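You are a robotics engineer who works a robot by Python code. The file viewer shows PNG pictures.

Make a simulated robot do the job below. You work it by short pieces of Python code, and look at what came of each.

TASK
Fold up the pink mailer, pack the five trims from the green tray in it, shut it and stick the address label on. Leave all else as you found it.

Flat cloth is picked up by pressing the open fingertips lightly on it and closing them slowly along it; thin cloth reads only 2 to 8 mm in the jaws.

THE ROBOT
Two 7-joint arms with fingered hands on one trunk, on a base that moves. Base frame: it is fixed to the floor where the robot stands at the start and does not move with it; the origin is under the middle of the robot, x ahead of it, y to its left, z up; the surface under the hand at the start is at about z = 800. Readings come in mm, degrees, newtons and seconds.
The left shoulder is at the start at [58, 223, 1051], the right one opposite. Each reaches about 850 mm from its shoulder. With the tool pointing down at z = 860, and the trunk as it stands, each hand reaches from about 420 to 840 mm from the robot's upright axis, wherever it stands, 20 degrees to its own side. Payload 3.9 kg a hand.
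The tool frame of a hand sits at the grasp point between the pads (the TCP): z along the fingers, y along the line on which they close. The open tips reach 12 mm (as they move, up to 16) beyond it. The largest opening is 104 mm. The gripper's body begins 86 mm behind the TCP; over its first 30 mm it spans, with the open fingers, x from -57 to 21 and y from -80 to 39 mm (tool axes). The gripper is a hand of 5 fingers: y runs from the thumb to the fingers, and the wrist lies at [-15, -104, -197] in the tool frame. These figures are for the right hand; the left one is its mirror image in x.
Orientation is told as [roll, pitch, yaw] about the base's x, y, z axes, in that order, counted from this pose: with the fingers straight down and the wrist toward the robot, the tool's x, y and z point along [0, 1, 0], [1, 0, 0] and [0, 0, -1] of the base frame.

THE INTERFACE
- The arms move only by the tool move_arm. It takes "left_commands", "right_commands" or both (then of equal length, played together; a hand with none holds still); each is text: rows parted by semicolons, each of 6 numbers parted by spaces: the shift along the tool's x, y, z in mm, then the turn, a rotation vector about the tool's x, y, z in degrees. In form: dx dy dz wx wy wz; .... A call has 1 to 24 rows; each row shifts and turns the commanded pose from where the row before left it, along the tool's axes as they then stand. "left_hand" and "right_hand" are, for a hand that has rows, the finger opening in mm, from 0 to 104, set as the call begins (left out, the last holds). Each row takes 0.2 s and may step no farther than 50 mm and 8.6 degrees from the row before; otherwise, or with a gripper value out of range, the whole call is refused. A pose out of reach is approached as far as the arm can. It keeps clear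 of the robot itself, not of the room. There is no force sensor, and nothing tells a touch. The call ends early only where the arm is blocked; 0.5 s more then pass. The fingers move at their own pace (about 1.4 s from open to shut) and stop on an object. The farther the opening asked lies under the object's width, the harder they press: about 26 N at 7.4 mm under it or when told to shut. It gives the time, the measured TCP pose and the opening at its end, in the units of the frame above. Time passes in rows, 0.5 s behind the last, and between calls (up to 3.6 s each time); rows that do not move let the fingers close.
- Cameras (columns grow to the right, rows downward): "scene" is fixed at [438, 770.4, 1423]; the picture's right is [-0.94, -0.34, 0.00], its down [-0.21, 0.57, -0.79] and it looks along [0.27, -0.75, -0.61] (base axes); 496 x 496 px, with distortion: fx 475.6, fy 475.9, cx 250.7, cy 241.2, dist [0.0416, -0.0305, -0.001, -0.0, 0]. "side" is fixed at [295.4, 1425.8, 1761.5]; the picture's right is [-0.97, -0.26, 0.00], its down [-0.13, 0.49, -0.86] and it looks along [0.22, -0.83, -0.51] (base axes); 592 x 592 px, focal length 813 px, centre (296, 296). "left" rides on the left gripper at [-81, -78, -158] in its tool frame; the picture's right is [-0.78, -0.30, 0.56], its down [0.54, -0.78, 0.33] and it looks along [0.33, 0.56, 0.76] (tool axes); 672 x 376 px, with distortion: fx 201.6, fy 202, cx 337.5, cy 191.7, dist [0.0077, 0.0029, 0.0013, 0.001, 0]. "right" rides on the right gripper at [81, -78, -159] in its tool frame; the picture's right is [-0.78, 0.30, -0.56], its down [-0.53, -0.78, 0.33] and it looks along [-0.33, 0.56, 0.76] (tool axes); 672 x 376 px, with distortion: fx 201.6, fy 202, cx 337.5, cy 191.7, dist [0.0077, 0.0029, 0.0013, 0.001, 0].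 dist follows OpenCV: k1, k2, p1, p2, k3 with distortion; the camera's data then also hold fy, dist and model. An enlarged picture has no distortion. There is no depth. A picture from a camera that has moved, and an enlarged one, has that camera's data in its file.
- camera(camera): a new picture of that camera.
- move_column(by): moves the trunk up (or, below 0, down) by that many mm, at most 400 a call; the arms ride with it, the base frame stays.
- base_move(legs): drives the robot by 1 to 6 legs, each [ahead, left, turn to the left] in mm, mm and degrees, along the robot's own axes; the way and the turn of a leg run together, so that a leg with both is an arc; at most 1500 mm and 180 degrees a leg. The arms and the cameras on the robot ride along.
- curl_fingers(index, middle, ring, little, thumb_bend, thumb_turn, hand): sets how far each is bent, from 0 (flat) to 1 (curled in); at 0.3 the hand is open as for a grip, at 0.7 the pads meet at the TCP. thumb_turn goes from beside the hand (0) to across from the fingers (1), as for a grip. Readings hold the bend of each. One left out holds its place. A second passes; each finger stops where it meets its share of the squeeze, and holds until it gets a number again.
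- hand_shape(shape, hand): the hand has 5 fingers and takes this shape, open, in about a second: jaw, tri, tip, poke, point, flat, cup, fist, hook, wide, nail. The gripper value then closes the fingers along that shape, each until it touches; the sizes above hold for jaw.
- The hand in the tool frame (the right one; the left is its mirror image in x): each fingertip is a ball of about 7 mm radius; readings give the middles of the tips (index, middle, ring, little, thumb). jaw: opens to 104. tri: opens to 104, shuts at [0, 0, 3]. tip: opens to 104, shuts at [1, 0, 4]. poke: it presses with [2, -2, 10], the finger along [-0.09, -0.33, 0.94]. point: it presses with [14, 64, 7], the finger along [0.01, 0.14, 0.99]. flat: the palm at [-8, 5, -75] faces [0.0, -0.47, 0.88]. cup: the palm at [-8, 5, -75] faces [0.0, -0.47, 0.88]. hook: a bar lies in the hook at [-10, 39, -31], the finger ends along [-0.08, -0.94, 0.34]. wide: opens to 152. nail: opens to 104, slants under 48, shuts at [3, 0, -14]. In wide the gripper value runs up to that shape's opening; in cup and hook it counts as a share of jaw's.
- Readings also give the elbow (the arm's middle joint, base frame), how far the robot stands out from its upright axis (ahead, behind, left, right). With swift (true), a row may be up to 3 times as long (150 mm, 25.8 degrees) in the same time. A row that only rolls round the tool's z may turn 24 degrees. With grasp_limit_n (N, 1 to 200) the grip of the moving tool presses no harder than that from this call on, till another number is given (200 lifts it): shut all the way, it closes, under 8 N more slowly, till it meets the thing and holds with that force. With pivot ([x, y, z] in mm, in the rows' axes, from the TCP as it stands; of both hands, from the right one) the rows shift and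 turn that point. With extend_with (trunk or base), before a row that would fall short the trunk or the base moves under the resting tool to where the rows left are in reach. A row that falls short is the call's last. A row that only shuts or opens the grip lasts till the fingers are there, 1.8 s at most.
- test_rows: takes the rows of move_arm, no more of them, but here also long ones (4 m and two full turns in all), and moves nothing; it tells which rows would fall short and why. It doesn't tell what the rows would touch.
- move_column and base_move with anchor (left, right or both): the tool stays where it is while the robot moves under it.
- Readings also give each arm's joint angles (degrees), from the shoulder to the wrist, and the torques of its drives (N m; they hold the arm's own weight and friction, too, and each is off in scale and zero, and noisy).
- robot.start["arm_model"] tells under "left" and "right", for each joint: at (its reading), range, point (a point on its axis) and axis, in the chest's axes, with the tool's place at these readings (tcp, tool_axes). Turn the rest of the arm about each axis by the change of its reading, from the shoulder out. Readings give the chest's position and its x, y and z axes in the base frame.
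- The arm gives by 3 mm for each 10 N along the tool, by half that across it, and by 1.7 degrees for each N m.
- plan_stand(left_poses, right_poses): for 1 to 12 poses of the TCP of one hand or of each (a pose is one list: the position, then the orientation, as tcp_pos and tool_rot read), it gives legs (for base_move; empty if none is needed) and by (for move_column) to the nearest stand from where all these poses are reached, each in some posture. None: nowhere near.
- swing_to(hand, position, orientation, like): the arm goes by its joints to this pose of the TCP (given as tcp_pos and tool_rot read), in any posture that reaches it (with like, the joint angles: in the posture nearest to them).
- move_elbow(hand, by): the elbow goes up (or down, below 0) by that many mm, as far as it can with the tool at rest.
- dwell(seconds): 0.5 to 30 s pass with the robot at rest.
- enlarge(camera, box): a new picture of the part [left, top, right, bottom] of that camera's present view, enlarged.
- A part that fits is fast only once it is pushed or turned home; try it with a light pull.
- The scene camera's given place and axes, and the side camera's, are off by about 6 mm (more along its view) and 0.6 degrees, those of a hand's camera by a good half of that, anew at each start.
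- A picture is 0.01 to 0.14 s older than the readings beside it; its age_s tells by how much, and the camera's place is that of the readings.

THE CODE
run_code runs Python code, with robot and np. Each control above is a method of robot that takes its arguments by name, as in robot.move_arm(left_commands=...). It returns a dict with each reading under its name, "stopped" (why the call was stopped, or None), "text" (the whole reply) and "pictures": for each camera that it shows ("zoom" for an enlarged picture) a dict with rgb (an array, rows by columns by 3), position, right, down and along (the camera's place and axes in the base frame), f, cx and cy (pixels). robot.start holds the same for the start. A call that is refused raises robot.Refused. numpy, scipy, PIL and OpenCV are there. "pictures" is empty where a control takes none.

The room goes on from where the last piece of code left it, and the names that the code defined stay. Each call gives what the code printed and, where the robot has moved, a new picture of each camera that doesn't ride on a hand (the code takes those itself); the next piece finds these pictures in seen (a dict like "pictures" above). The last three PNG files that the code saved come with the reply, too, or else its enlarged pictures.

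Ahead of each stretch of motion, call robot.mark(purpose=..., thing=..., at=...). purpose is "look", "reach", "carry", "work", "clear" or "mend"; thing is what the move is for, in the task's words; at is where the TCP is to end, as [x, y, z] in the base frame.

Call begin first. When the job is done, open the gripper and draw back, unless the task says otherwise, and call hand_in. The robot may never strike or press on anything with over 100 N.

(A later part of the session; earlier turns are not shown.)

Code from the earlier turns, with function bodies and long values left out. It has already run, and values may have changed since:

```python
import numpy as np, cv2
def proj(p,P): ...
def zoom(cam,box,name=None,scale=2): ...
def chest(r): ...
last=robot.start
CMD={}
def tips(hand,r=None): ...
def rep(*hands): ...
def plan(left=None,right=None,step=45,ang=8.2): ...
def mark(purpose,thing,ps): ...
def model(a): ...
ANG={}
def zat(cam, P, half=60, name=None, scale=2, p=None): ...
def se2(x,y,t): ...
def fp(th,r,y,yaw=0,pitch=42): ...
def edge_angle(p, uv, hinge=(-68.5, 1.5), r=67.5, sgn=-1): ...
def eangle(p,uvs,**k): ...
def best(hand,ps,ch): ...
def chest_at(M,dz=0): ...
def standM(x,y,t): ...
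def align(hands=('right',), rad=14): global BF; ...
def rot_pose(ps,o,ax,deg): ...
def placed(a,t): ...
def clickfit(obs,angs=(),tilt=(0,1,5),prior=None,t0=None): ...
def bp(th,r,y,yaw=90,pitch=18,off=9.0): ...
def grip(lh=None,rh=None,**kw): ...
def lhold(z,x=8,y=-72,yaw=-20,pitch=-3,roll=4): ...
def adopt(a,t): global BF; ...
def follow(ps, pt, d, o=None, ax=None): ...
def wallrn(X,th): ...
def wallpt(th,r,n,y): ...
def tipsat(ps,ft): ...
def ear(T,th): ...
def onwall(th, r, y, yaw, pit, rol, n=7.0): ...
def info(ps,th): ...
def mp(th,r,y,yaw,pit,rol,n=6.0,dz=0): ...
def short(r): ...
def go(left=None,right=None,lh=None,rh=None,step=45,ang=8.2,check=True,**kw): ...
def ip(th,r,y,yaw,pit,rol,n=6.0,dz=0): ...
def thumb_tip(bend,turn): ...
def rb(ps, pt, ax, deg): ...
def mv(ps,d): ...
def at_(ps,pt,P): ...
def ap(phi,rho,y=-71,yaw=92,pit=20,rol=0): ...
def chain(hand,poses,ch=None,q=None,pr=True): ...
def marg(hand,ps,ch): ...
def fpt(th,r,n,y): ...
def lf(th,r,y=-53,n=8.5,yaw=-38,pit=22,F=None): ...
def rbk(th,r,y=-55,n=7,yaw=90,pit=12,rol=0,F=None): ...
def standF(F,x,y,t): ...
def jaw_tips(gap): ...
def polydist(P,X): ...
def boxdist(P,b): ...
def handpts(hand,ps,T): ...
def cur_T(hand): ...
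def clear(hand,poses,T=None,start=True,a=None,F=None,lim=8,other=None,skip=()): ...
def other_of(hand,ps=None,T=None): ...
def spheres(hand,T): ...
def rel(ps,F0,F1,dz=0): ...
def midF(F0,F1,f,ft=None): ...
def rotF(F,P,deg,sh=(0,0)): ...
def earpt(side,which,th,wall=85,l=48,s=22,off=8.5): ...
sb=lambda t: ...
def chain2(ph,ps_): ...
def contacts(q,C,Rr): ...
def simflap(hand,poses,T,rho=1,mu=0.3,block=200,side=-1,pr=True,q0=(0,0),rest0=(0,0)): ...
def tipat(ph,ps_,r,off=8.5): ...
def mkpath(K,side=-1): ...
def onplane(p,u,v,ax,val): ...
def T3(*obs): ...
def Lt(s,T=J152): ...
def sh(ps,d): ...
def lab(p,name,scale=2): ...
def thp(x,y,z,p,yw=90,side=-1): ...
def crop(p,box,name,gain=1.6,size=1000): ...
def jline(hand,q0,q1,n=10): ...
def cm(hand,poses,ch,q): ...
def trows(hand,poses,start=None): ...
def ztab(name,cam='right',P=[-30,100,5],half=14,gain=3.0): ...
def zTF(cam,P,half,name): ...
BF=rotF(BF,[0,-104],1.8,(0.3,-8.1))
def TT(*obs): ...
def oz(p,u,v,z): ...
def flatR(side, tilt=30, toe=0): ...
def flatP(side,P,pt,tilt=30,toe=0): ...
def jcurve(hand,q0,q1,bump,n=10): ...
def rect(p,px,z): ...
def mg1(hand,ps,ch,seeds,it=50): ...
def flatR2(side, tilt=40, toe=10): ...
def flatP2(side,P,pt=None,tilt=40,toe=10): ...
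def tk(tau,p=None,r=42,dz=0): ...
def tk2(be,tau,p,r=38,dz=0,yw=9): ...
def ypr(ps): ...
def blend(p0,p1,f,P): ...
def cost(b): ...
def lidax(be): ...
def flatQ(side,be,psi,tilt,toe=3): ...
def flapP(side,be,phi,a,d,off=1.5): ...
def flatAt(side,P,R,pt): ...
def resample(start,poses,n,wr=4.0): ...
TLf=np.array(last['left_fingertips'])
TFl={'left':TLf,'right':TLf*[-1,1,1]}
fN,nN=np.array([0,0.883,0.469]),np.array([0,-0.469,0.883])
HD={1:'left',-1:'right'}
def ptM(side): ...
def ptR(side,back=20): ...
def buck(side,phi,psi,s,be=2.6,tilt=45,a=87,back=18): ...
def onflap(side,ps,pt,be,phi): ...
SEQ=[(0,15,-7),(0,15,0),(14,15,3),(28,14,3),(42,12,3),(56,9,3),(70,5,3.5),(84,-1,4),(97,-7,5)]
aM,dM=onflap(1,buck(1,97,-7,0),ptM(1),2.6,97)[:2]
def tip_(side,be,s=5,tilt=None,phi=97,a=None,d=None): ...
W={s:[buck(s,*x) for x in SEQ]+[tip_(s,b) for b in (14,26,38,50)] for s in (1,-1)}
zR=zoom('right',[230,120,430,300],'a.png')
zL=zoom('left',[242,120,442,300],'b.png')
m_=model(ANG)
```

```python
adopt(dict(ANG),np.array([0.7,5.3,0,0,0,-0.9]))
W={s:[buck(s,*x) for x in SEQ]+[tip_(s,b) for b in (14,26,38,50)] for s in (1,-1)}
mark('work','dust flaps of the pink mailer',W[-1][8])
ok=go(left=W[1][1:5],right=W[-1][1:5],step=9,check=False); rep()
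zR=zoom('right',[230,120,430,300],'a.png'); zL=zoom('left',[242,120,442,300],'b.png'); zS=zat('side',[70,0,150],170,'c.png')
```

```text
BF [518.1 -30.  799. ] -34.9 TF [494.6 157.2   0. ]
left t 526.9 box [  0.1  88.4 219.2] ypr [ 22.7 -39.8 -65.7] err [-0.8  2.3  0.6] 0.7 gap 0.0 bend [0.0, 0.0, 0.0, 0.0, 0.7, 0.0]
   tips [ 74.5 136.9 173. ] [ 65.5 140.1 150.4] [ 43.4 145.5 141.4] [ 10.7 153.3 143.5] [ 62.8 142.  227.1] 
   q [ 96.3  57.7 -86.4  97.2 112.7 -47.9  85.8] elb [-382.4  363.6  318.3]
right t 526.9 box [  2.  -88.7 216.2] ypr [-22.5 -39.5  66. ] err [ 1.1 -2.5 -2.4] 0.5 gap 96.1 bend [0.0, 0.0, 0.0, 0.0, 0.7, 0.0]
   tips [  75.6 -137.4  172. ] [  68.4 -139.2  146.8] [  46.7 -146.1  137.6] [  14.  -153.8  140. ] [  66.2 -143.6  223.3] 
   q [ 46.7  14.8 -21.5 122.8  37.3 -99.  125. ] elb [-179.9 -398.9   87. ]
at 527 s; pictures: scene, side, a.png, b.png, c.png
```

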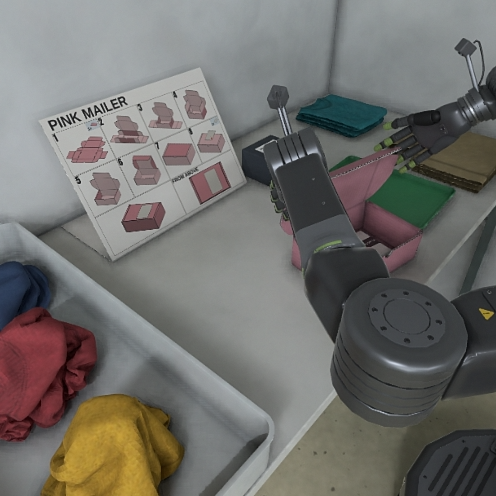

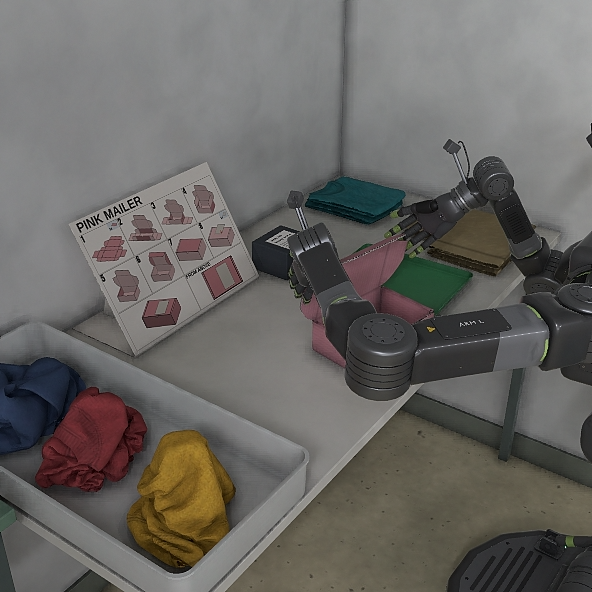

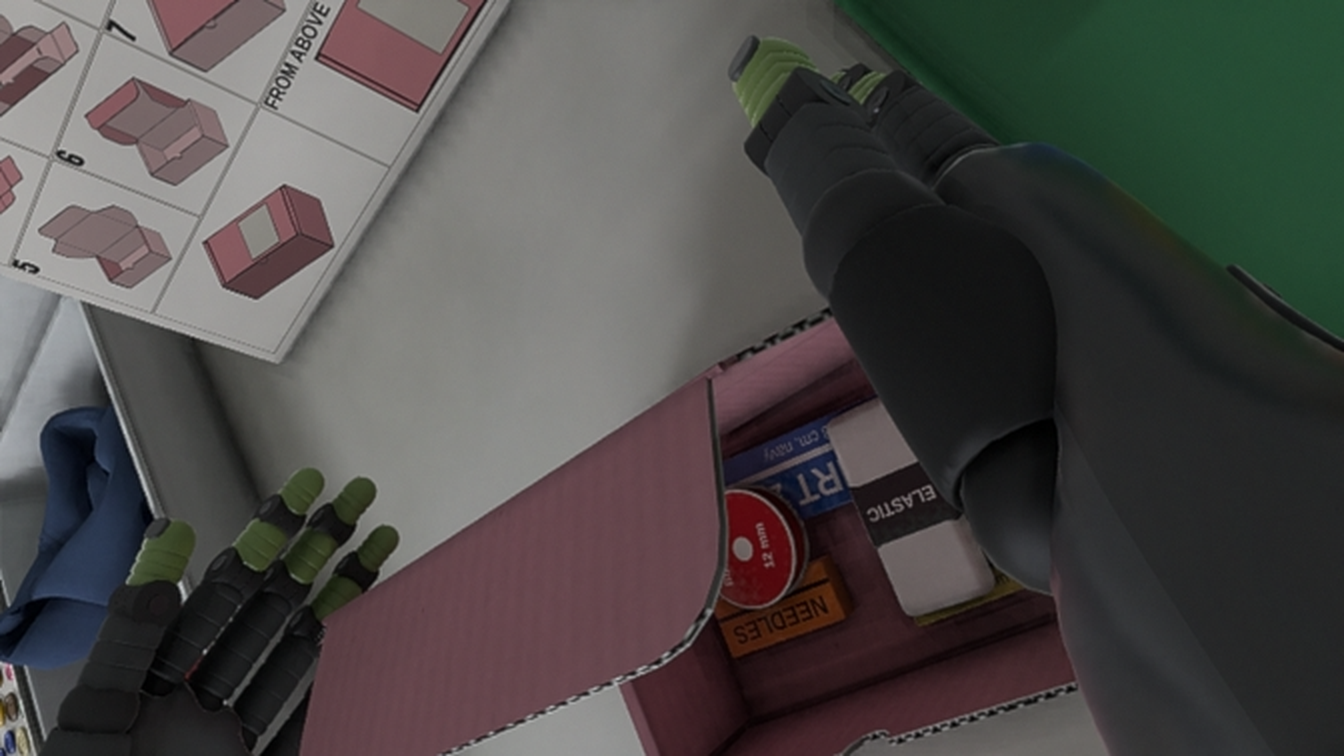

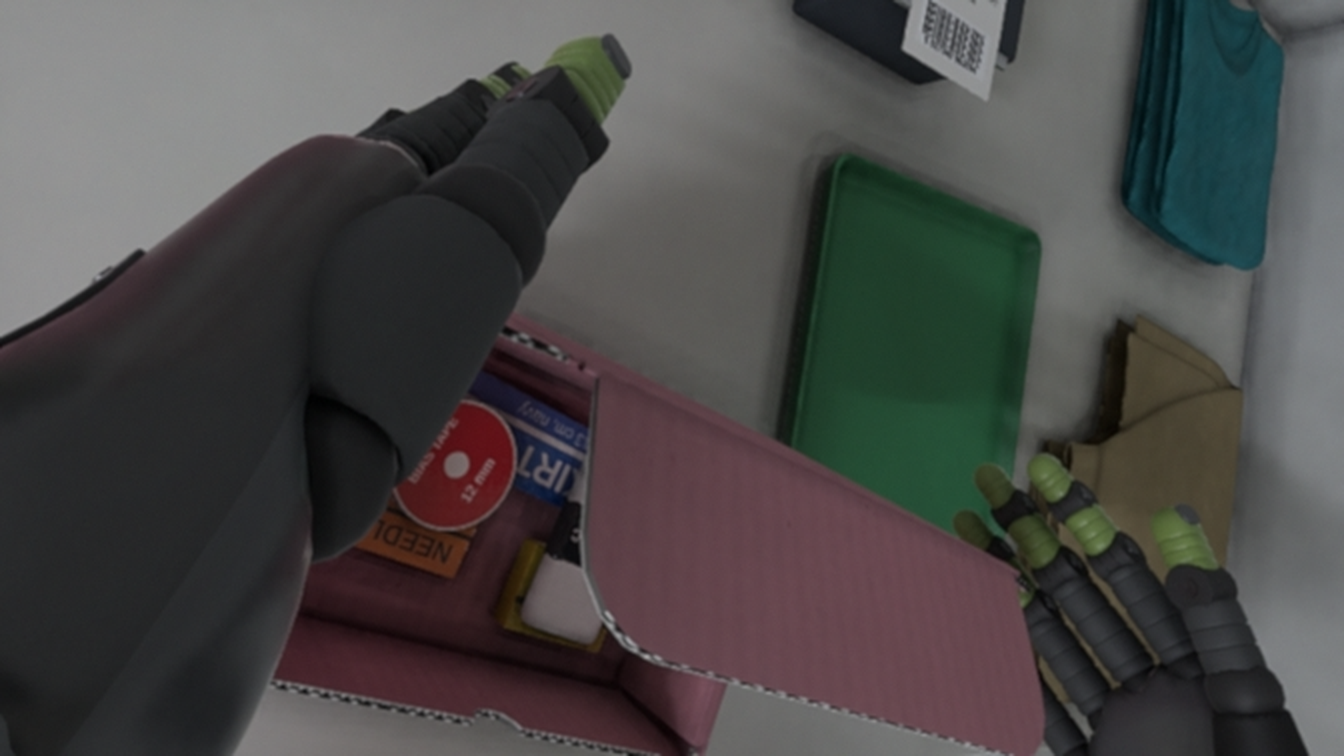

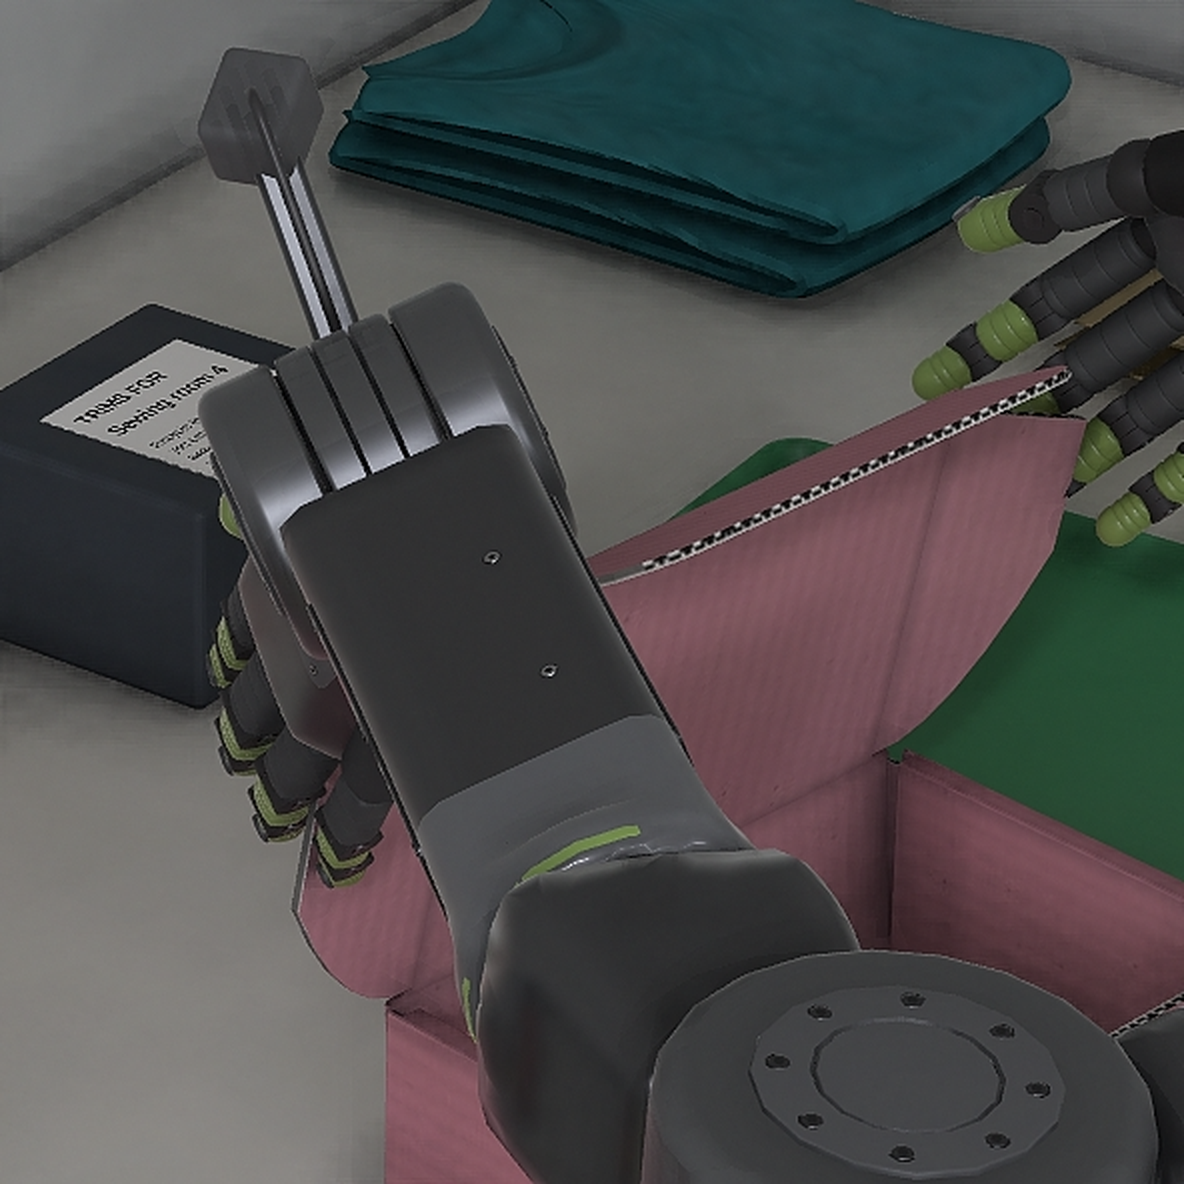

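```python
zC=zat('scene',[20,0,100],170,'c.png')
oH=[(zR,718,367,'lid',1),(zR,735,360,'dR',6),(zR,325,620,'lid',2),(zL,584,366,'lid',2),(zL,565,357,'dL',6),(zL,1018,572,'lid',1),(zR,880,737,'F',3),(zL,487,714,'F',3)]
oS=[(zS,1085,420,'dR',5),(zS,1053,553,'dR',4),(zS,897,760,'B',1),(zS,293,908,'dL',4),(zS,390,1005,'B',2),(zS,1055,378,'T',3),(zS,660,563,'T',4)]
a,t=clickfit(oH+oS,angs=('lid','T','dL','dR'),tilt=(0,1,5),t0=[-20,0,0,0,0,0],prior=300)
a2,t2=clickfit(oH+oS,angs=('lid','T','dL','dR'),tilt=(0,1,2,3,4,5),t0=[-20,0,0,0,0,0],prior=300)
```

```text
pose [-34.2   0.6   0.    0.    0.    2.1] {'lid': 13.4, 'T': 52.8, 'dL': 5.2, 'dR': 6.4} resid [2.6 2.3 3.5 0.9 2.2 4.8 2.4 5.4 0.9 1.4 2.2 1.2 0.9 1.  4. ]
pose [-33.8  -1.   -0.3  -0.6   0.    1.8] {'lid': 13.6, 'T': 52.2, 'dL': 4.8, 'dR': 6.3} resid [2.  1.9 3.5 1.1 1.4 5.2 2.5 4.6 0.1 2.7 1.9 2.2 1.4 0.7 2.9]
at 527 s; pictures: c.png
```

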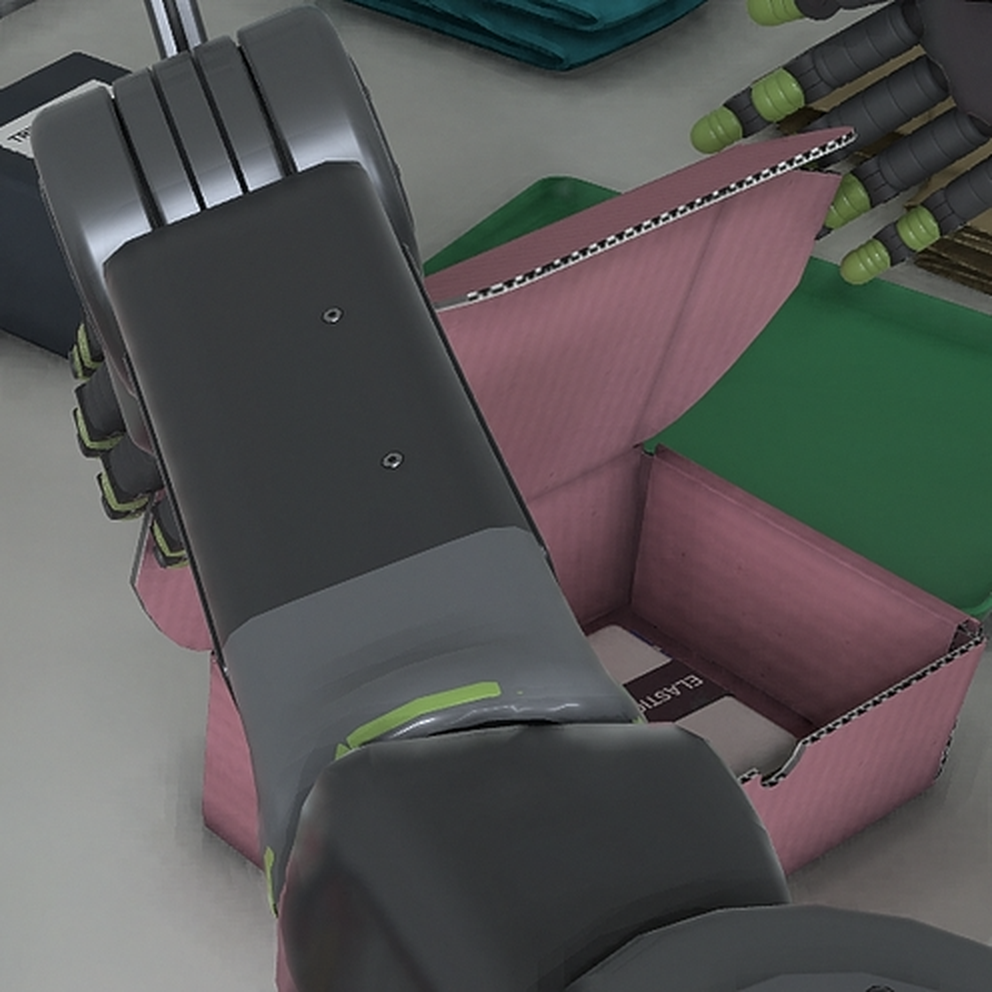

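```python
print('R',onplane(zR,718,367,2,201).round(1),'L',onplane(zL,584,366,2,201).round(1), 'tri', T3((zR,718,367),(zL,1018,572)),T3((zR,325,620),(zL,584,366)))
print(last['left_fingertips'],last['right_fingertips'],last['left_joint torques'],last['right_joint torques'])
z1=zat('scene',[25,-150,160],40,'a.png'); z2=zat('side',[20,150,160],45,'b.png'); z3=zat('scene',[20,150,160],45,'c.png')
```

```text
R [ 21.4 -92.5 201. ] L [ 17.4  99.5 201. ] tri (array([ 24.5, -93.3, 203. ]), [3.4, 3.4]) (array([ 15.3,  99.3, 200.3]), [2.1, 2.1])
[[-12.1, 96.7, -23.0], [10.5, 105.7, -19.8], [33.1, 97.5, -24.5], [55.6, 75.2, -36.1], [-41.0, 55.3, -46.2]] [[12.3, 95.0, -24.0], [-10.7, 106.4, -18.6], [-33.3, 98.8, -24.6], [-55.5, 76.2, -36.2], [41.0, 57.4, -47.0]] [10.53, -3.58, 7.4, 1.65, 0.96, 0.79, 0.06] [14.41, -0.75, 1.98, 1.37, 0.54, 1.65, -0.19]
at 527 s; pictures: a.png, b.png, c.png
```

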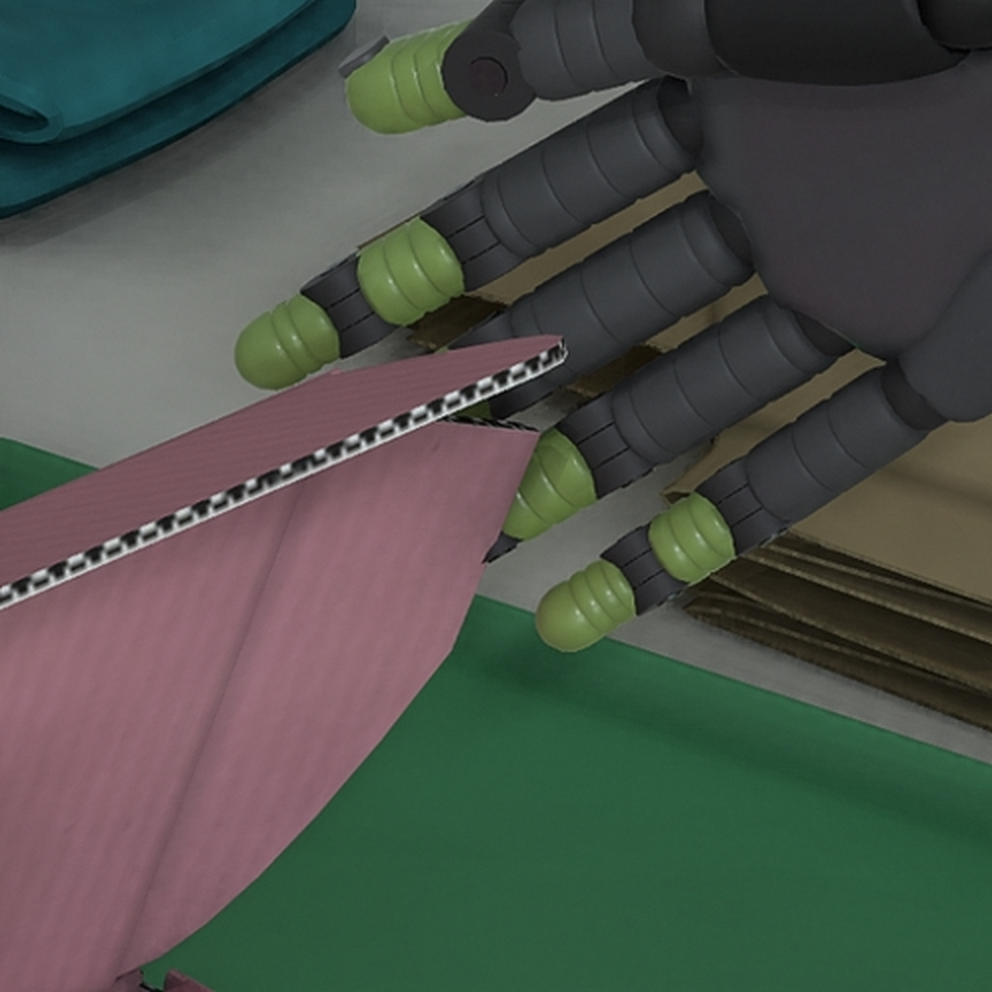

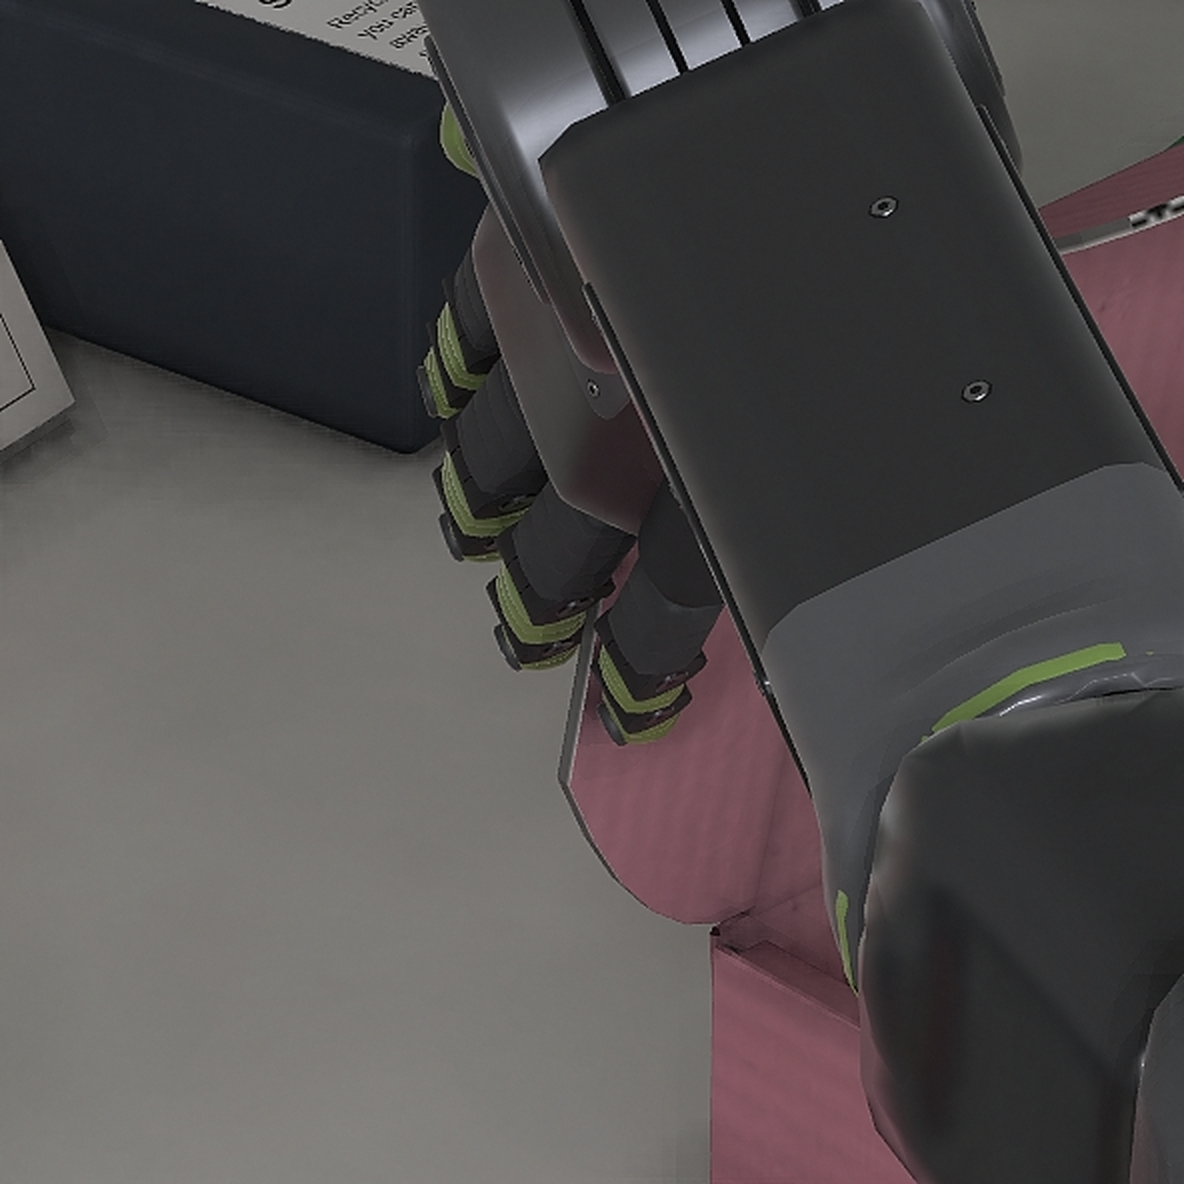

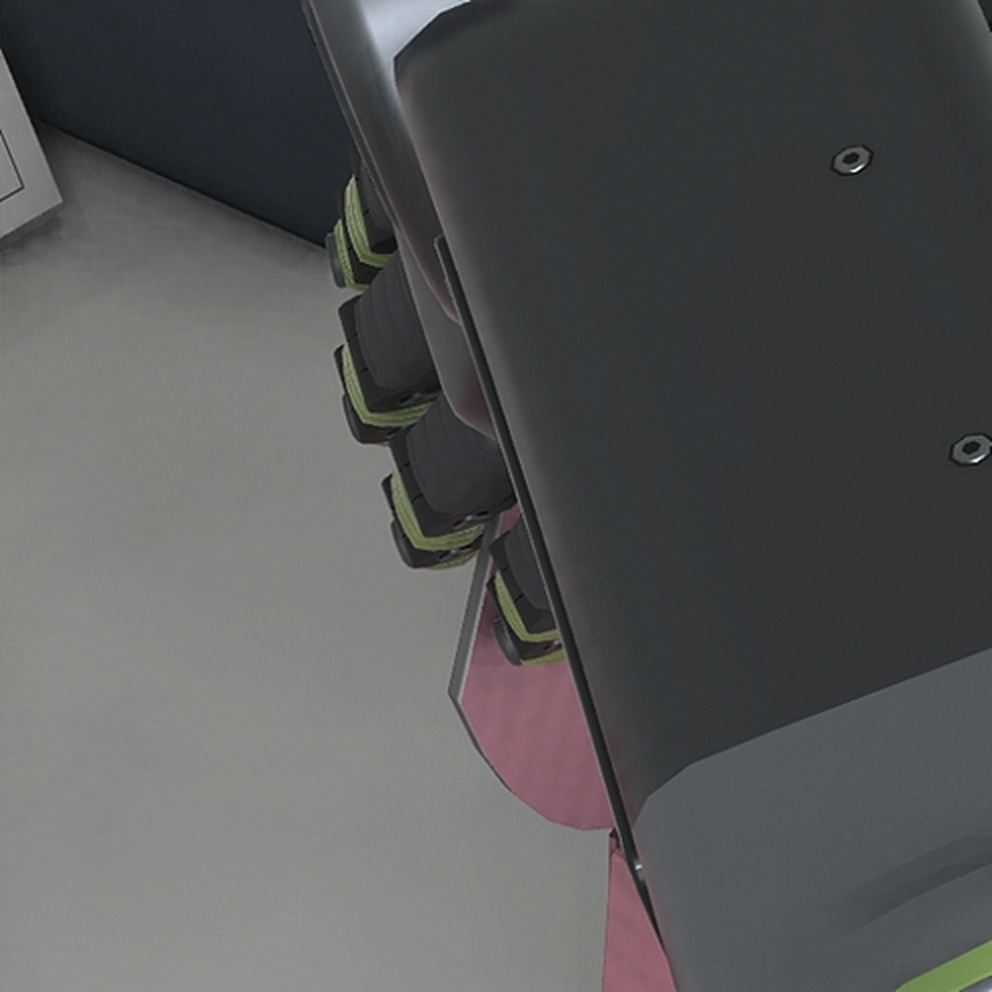

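```python
def px2(p,X): return (np.array(proj(p,X))*2).round()
print('right tips in z1',px2(z1,tips('right')).tolist())
print('left tips in z2',px2(z2,tips('left')).tolist())
print('left tips in zR',px2(zR,tips('left')).tolist()); print('right tips in zL',px2(zL,tips('right')).tolist())
print('right idx',T3((z1,272,352),(zL,1048,475)),'mid',T3((zC,715,132),(zL,1048,475)),'left idx', T3((zR,305,487),(z2,436,392)))
for z in (168,173): print('dR5',onplane(z1,540,432,2,z).round(1),'dR4',onplane(z1,453,650,2,z-45).round(1),'dL4',onplane(z2,563,780,2,z-45).round(1),onplane(z3,452,695,2,z-45).round(1))
print(T3((z2,563,780),(z3,452,695)))
mm=placed(a,t); print(mm['dR'][4:6].round(),mm['dL'][4:6].round())
```

```text
right tips in z1 [[248.0, 348.0], [263.0, 489.0], [372.0, 572.0], [548.0, 622.0], [363.0, 84.0]]
left tips in z2 [[439.0, 382.0], [460.0, 526.0], [521.0, 634.0], [616.0, 714.0], [462.0, 128.0]]
left tips in zR [[298.0, 480.0], [350.0, 492.0], [376.0, 539.0], [384.0, 618.0], [158.0, 542.0]]
right tips in zL [[1035.0, 474.0], [981.0, 480.0], [957.0, 526.0], [948.0, 602.0], [1163.0, 529.0]]
right idx (array([  80.2, -150.5,  167.4]), [1.6, 1.6]) mid (array([  80.9, -153.9,  166.5]), [0.7, 0.7]) left idx (array([ 72.4, 138.5, 171.5]), [1.3, 1.3])
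dR5 [  29.3 -161.5  168. ] dR4 [  35.8 -158.6  123. ] dL4 [ 26.4 151.2 123. ] [ 25.5 152.9 123. ]
dR5 [  23.2 -153.1  173. ] dR4 [  30.2 -151.   128. ] dL4 [ 20.1 156.7 128. ] [ 20.  157.4 128. ]
(array([ 16. , 160.5, 131.5]), [0.2, 0.2])
[[  30. -153.  128.]
 [  23. -153.  173.]] [[ 20. 158. 128.]
 [ 13. 158. 173.]]
at 527 s; pictures: none, as the robot has not moved
```

```python
tt=t.copy(); tt[1]=3.0; a_=dict(a); a_.update(lid=8,dL=2,dR=2)
BF0=BF; adopt(a_,tt); HB=model(ANG)['B'][1].copy(); HB[1]=0
def bk(side,phi,psi,s,be=3.2): return buck(side,phi,psi,s,be=be,tilt=35,a=80,back=18)
pre={s:bk(s,0,6,-7) for s in (1,-1)}
o1={s:(CMD[HD[s]][0]+BF0.R@np.array([1,s*(25 if s>0 else 20),0]),CMD[HD[s]][1]) for s in (1,-1)}
for s in (1,-1): print(BF.l(o1[s][0]).round(),BF.l(pre[s][0]).round()); chain(HD[s],[pre[s],bk(s,40,6,8)])
mark('mend','dust flaps of the pink mailer',pre[-1])
ok=go(left=[o1[1],pre[1]],right=[o1[-1],pre[-1]],step=[13,12],check=False); rep()
zR=zoom('right',[230,120,430,300],'a.png'); zL=zoom('left',[242,120,442,300],'b.png'); zS=zat('side',[60,0,150],170,'c.png')
```

```text
BF [491.8  -8.  799. ] -32.9 TF [462.1 168.4   0. ]
[ 40. 107. 219.] [ 34. 109. 209.]
l tcp [ 34. 109. 209.] wrist [-105.  258.  300.] elb [-378.  391.  281.] [ 83.  65. -76. 106.  99. -36.  92.] e 0.0 mg 38
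l tcp [ -3.  81. 207.] wrist [-143.  230.  298.] elb [-396.  396.  274.] [ 78.  68. -72. 116.  88. -36. 105.] e 0.0 mg 28
[  32. -110.  219.] [  34. -109.  209.]
r tcp [  34. -109.  209.] wrist [-105. -258.  300.] elb [-198. -419.   60.] [ 38.  18. -22. 129.  28. -88. 123.] e 0.0 mg 15
r tcp [ -3. -81. 207.] wrist [-143. -230.  298.] elb [-208. -388.   47.] [ 37.  12. -26. 134.  21. -93. 125.] e 0.0 mg 10
left t 529.1 box [ 33.1 108.4 209.2] ypr [ 24.1 -31.2 -72.7] err [-0.7 -0.7  0. ] 0.4 gap 0.0 bend [0.0, 0.0, 0.01, 0.0, 0.7, 0.0]
   tips [109.8 162.8 174.8] [104.7 164.5 150.9] [ 84.9 166.8 138.9] [ 53.2 172.4 134.3] [ 88.3 168.  225.8] 
   q [ 91.8  65.6 -87.2 106.1 102.5 -32.   91.3] elb [-377.9  389.3  302. ]
right t 529.1 box [  35.7 -110.6  209.3] ypr [-23.8 -31.5  73.1] err [ 1.9 -1.5  0.1] 0.3 gap 96.1 bend [0.0, 0.0, 0.0, 0.0, 0.7, 0.0]
   tips [ 110.9 -165.   175.6] [ 107.9 -165.3  149.6] [  87.  -169.   136.9] [  54.2 -174.3  133.2] [  92.4 -171.8  224.4] 
   q [ 38.5  17.8 -21.4 128.7  28.4 -88.8 122.5] elb [-196.9 -419.7   60.5]
at 529 s; pictures: scene, side, a.png, b.png, c.png
```

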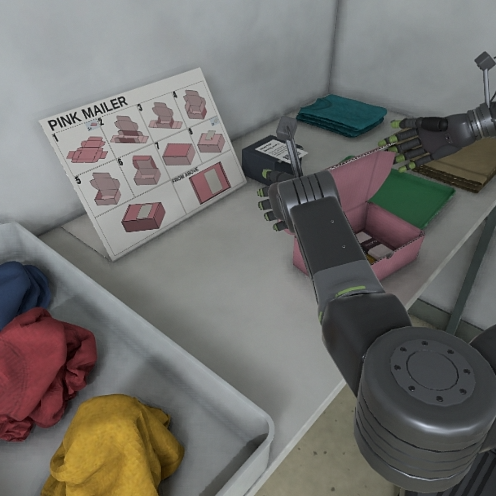

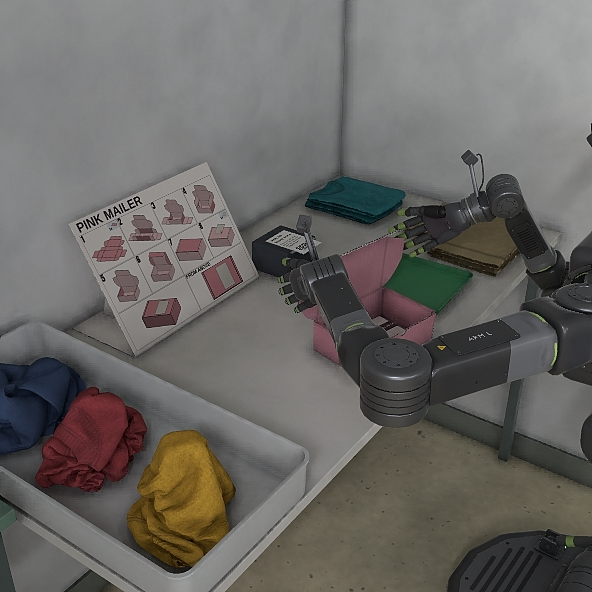

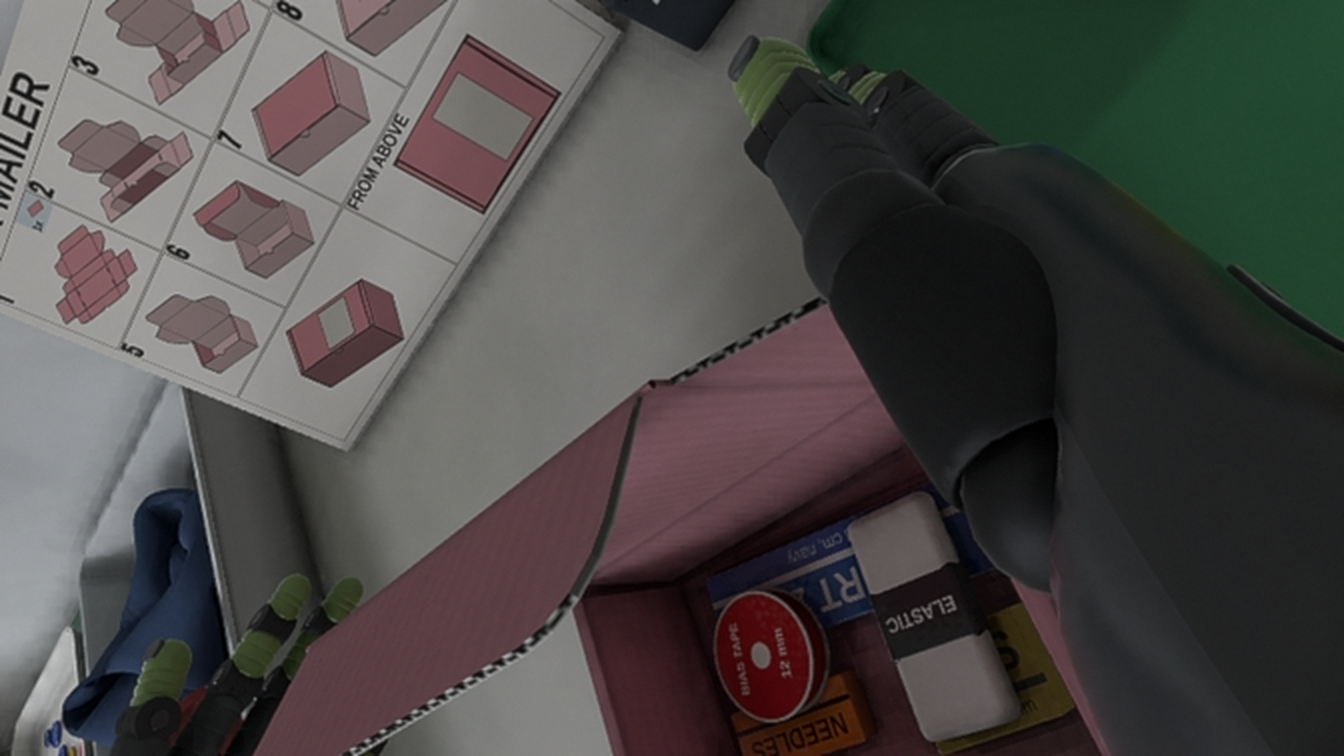

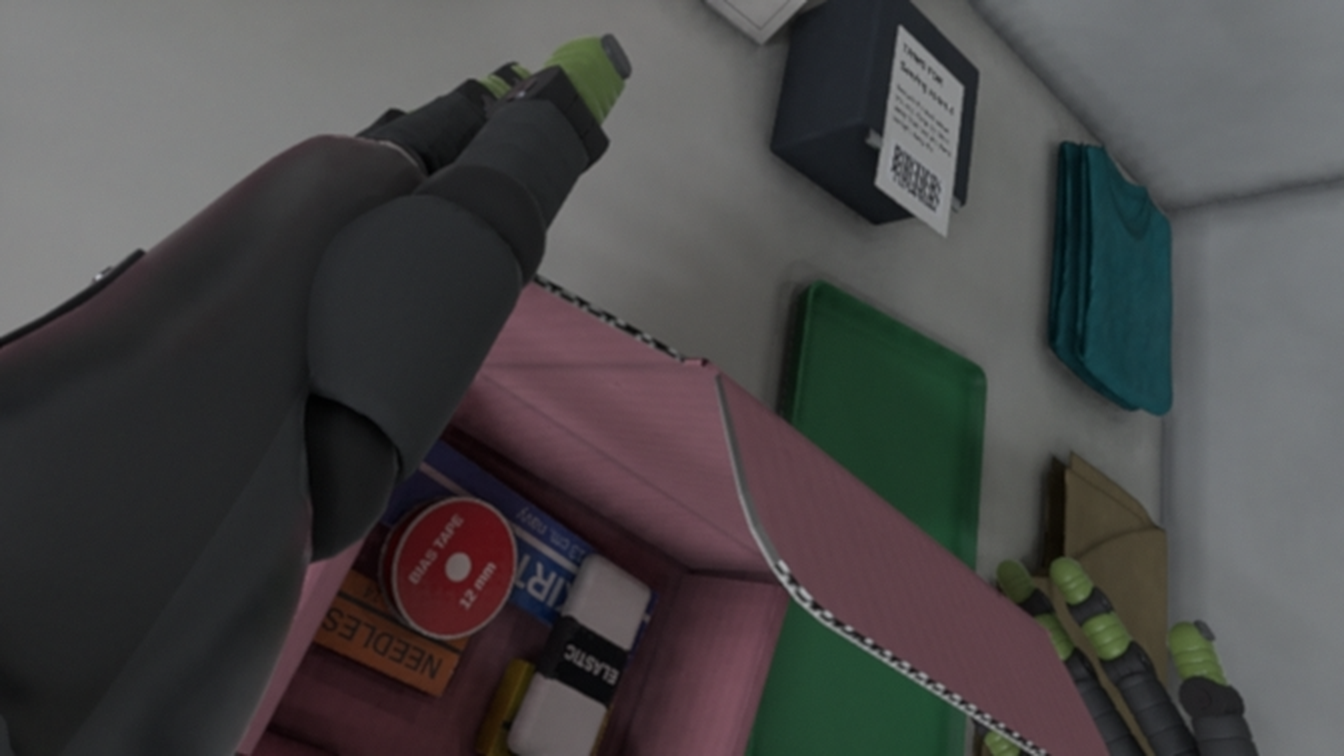

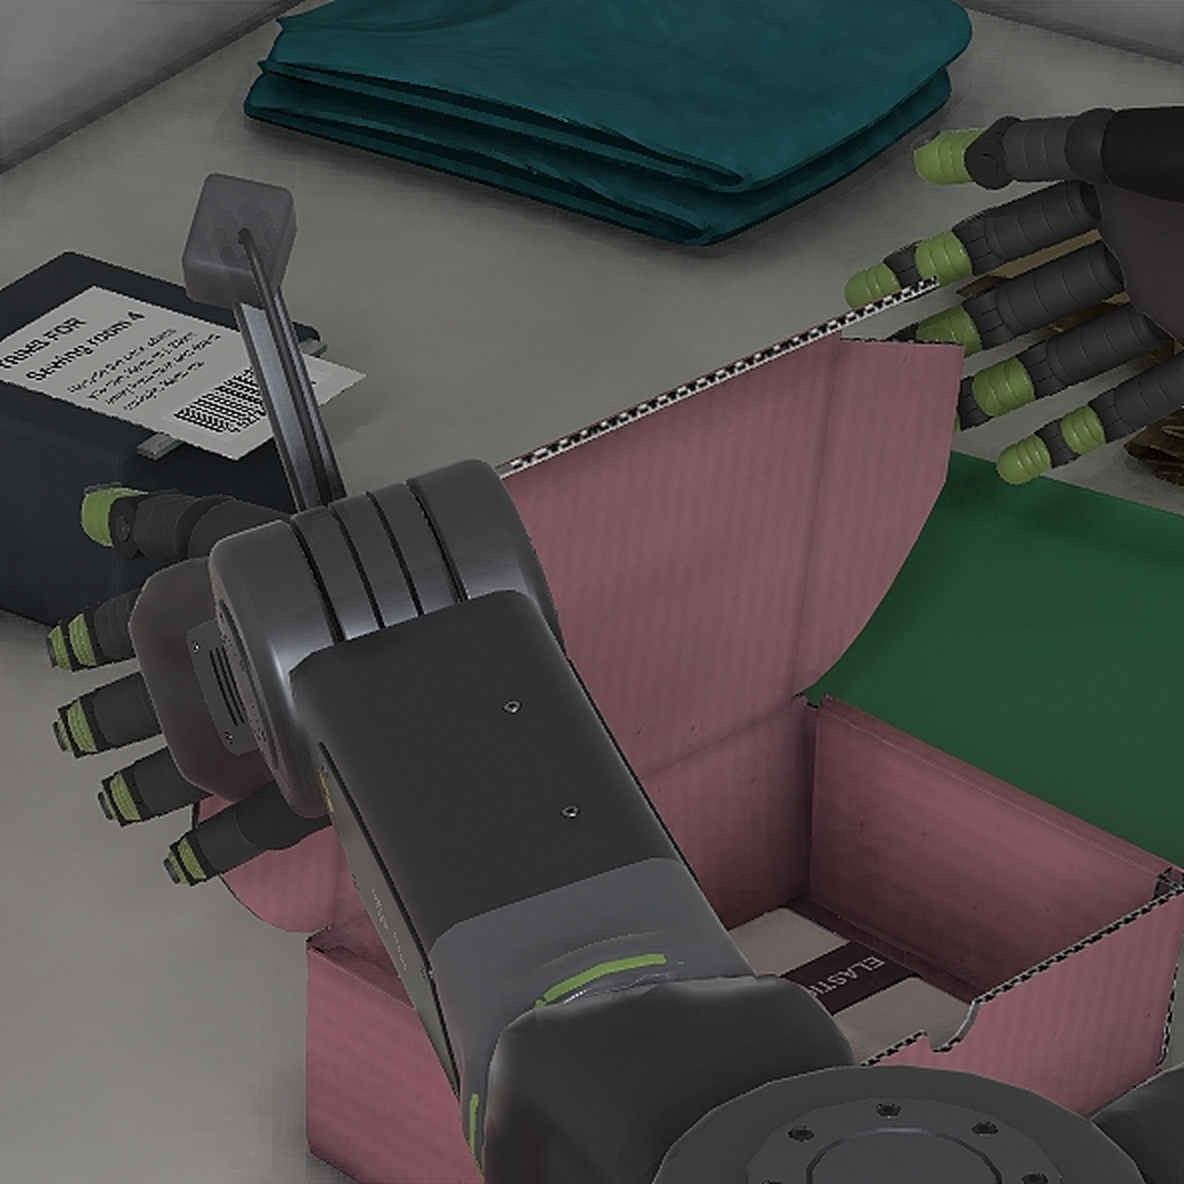

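```python
oH=[(zR,651,382,'lid',1),(zR,675,381,'dR',6),(zR,308,647,'lid',2),(zL,708,360,'lid',2),(zL,683,360,'dL',6),(zL,1040,622,'lid',1)]
oS=[(zS,963,345,'dR',5),(zS,946,481,'dR',4),(zS,812,705,'B',1),(zS,312,940,'B',2),(zS,926,286,'T',3),(zS,1184,892,'F',1),(zS,307,1150,'oL',3)]
a,t=clickfit(oH+oS,angs=('lid','T','dL','dR'),tilt=(0,1,5),prior=100)
print('R',onplane(zR,651,382,2,203).round(1),'L',onplane(zL,708,360,2,203).round(1))
def shf(ps,dx): return sh(ps,[dx,0,0])
def tp(side,be,s=8,phi=97): return tip_(side,be,s=s,tilt=35+3*(be-3)/47,phi=phi)
aM,dM=onflap(1,bk(1,97,-7,0),ptM(1),3.2,97)[:2]; print(aM,dM)
for dx in (0,30,50):
  for s in (1,-1):
    print(dx,HD[s],cm(HD[s],[bk(s,25,6,8),shf(bk(s,60,4,8),dx*0.6),shf(bk(s,97,-7,8),dx),shf(tp(s,25),dx),shf(tp(s,50),dx)],chest(last),np.array(last[HD[s]+'_joint angles'])),
       cm(HD[s],[bk(s,25,6,8),shf(bk(s,60,4,8),dx*0.6),shf(bk(s,97,-7,8),dx),shf(tp(s,25),dx),shf(tp(s,50),dx)],chest_at(se2(*last['robot x, y, heading'])@se2(-50,0,0)),np.array(last[HD[s]+'_joint angles'])))
```

```text
pose [-3.5 -2.3  0.   0.   0.  -1.1] {'lid': 7.0, 'T': 52.4, 'dL': 2.0, 'dR': 1.4} resid [0.7 1.3 2.4 1.3 1.8 7.5 1.4 0.4 0.9 1.1 1.5 0.7 0.3]
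R [  62.8 -100.4  203. ] L [ 68.6  93.4 203. ]
79.10864057914922 23.26232064266488
0 left [  9.  33. 113.] [ 19.  35. 101.]
0 right [  7.  92. 129.] [ 16.  86. 120.]
30 left [ 15.  33. 113.] [ 25.  35. 101.]
30 right [ 11.  91. 124.] [ 18.  86. 115.]
50 left [ 19.  33. 113.] [ 29.  35. 101.]
50 right [ 12.  89. 121.] [ 19.  85. 111.]
at 529 s; pictures: none, as the robot has not moved
```

```python
adopt(a,np.array([-3.3,-3.2,0,0,0,-1.4])); HB=model(ANG)['B'][1].copy(); HB[1]=0
def bk(side,phi,psi,s,be=2.4): return buck(side,phi,psi,s,be=be,tilt=35,a=80,back=18)
S1=[(0,6,-1),(2,6,8),(10,6,10),(20,6,10)]
mark('work','dust flaps of the pink mailer',bk(-1,97,-7,8))
ok=go(left=[bk(1,*x) for x in S1],right=[bk(-1,*x) for x in S1],step=6,check=False); rep()
def look3(c=[50,0,150]):
    global zR,zL,zS
    zR=zoom('right',[230,130,430,330],'a.png'); zL=zoom('left',[242,130,442,330],'b.png'); zS=zat('side',c,170,'c.png')
look3()
```

```text
BF [487.3  -8.9 799. ] -34.3 TF [458.2 165.9   0. ]
left t 531.1 box [ 16.   93.9 209.4] ypr [ 24.9 -31.  -72.3] err [0.7 5.  0.9] 1.0 gap 0.0 bend [0.0, 0.0, 0.0, 0.0, 0.7, 0.0]
   tips [ 92.2 149.3 175.5] [ 87.  151.1 151.5] [ 68.  156.5 138.2] [ 35.4 158.6 135. ] [ 70.5 153.9 226.4] 
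   q [ 94.3  66.9 -90.2 111.3  97.5 -30.5  97.3] elb [-390.7  383.8  308.3]
right t 531.1 box [ 17.2 -93.2 206.8] ypr [-24.8 -30.9  72.6] err [ 2.  -4.4 -1.7] 0.9 gap 96.1 bend [0.0, 0.0, 0.0, 0.0, 0.7, 0.0]
   tips [  91.9 -149.   174.2] [  88.5 -148.5  148.3] [  67.6 -153.3  136.1] [  35.5 -158.   131.5] [  73.  -154.9  223. ] 
   q [ 38.   15.6 -26.  132.9  21.6 -92.8 127. ] elb [-188.9 -409.7   56.6]
at 532 s; pictures: scene, side, a.png, b.png, c.png
```

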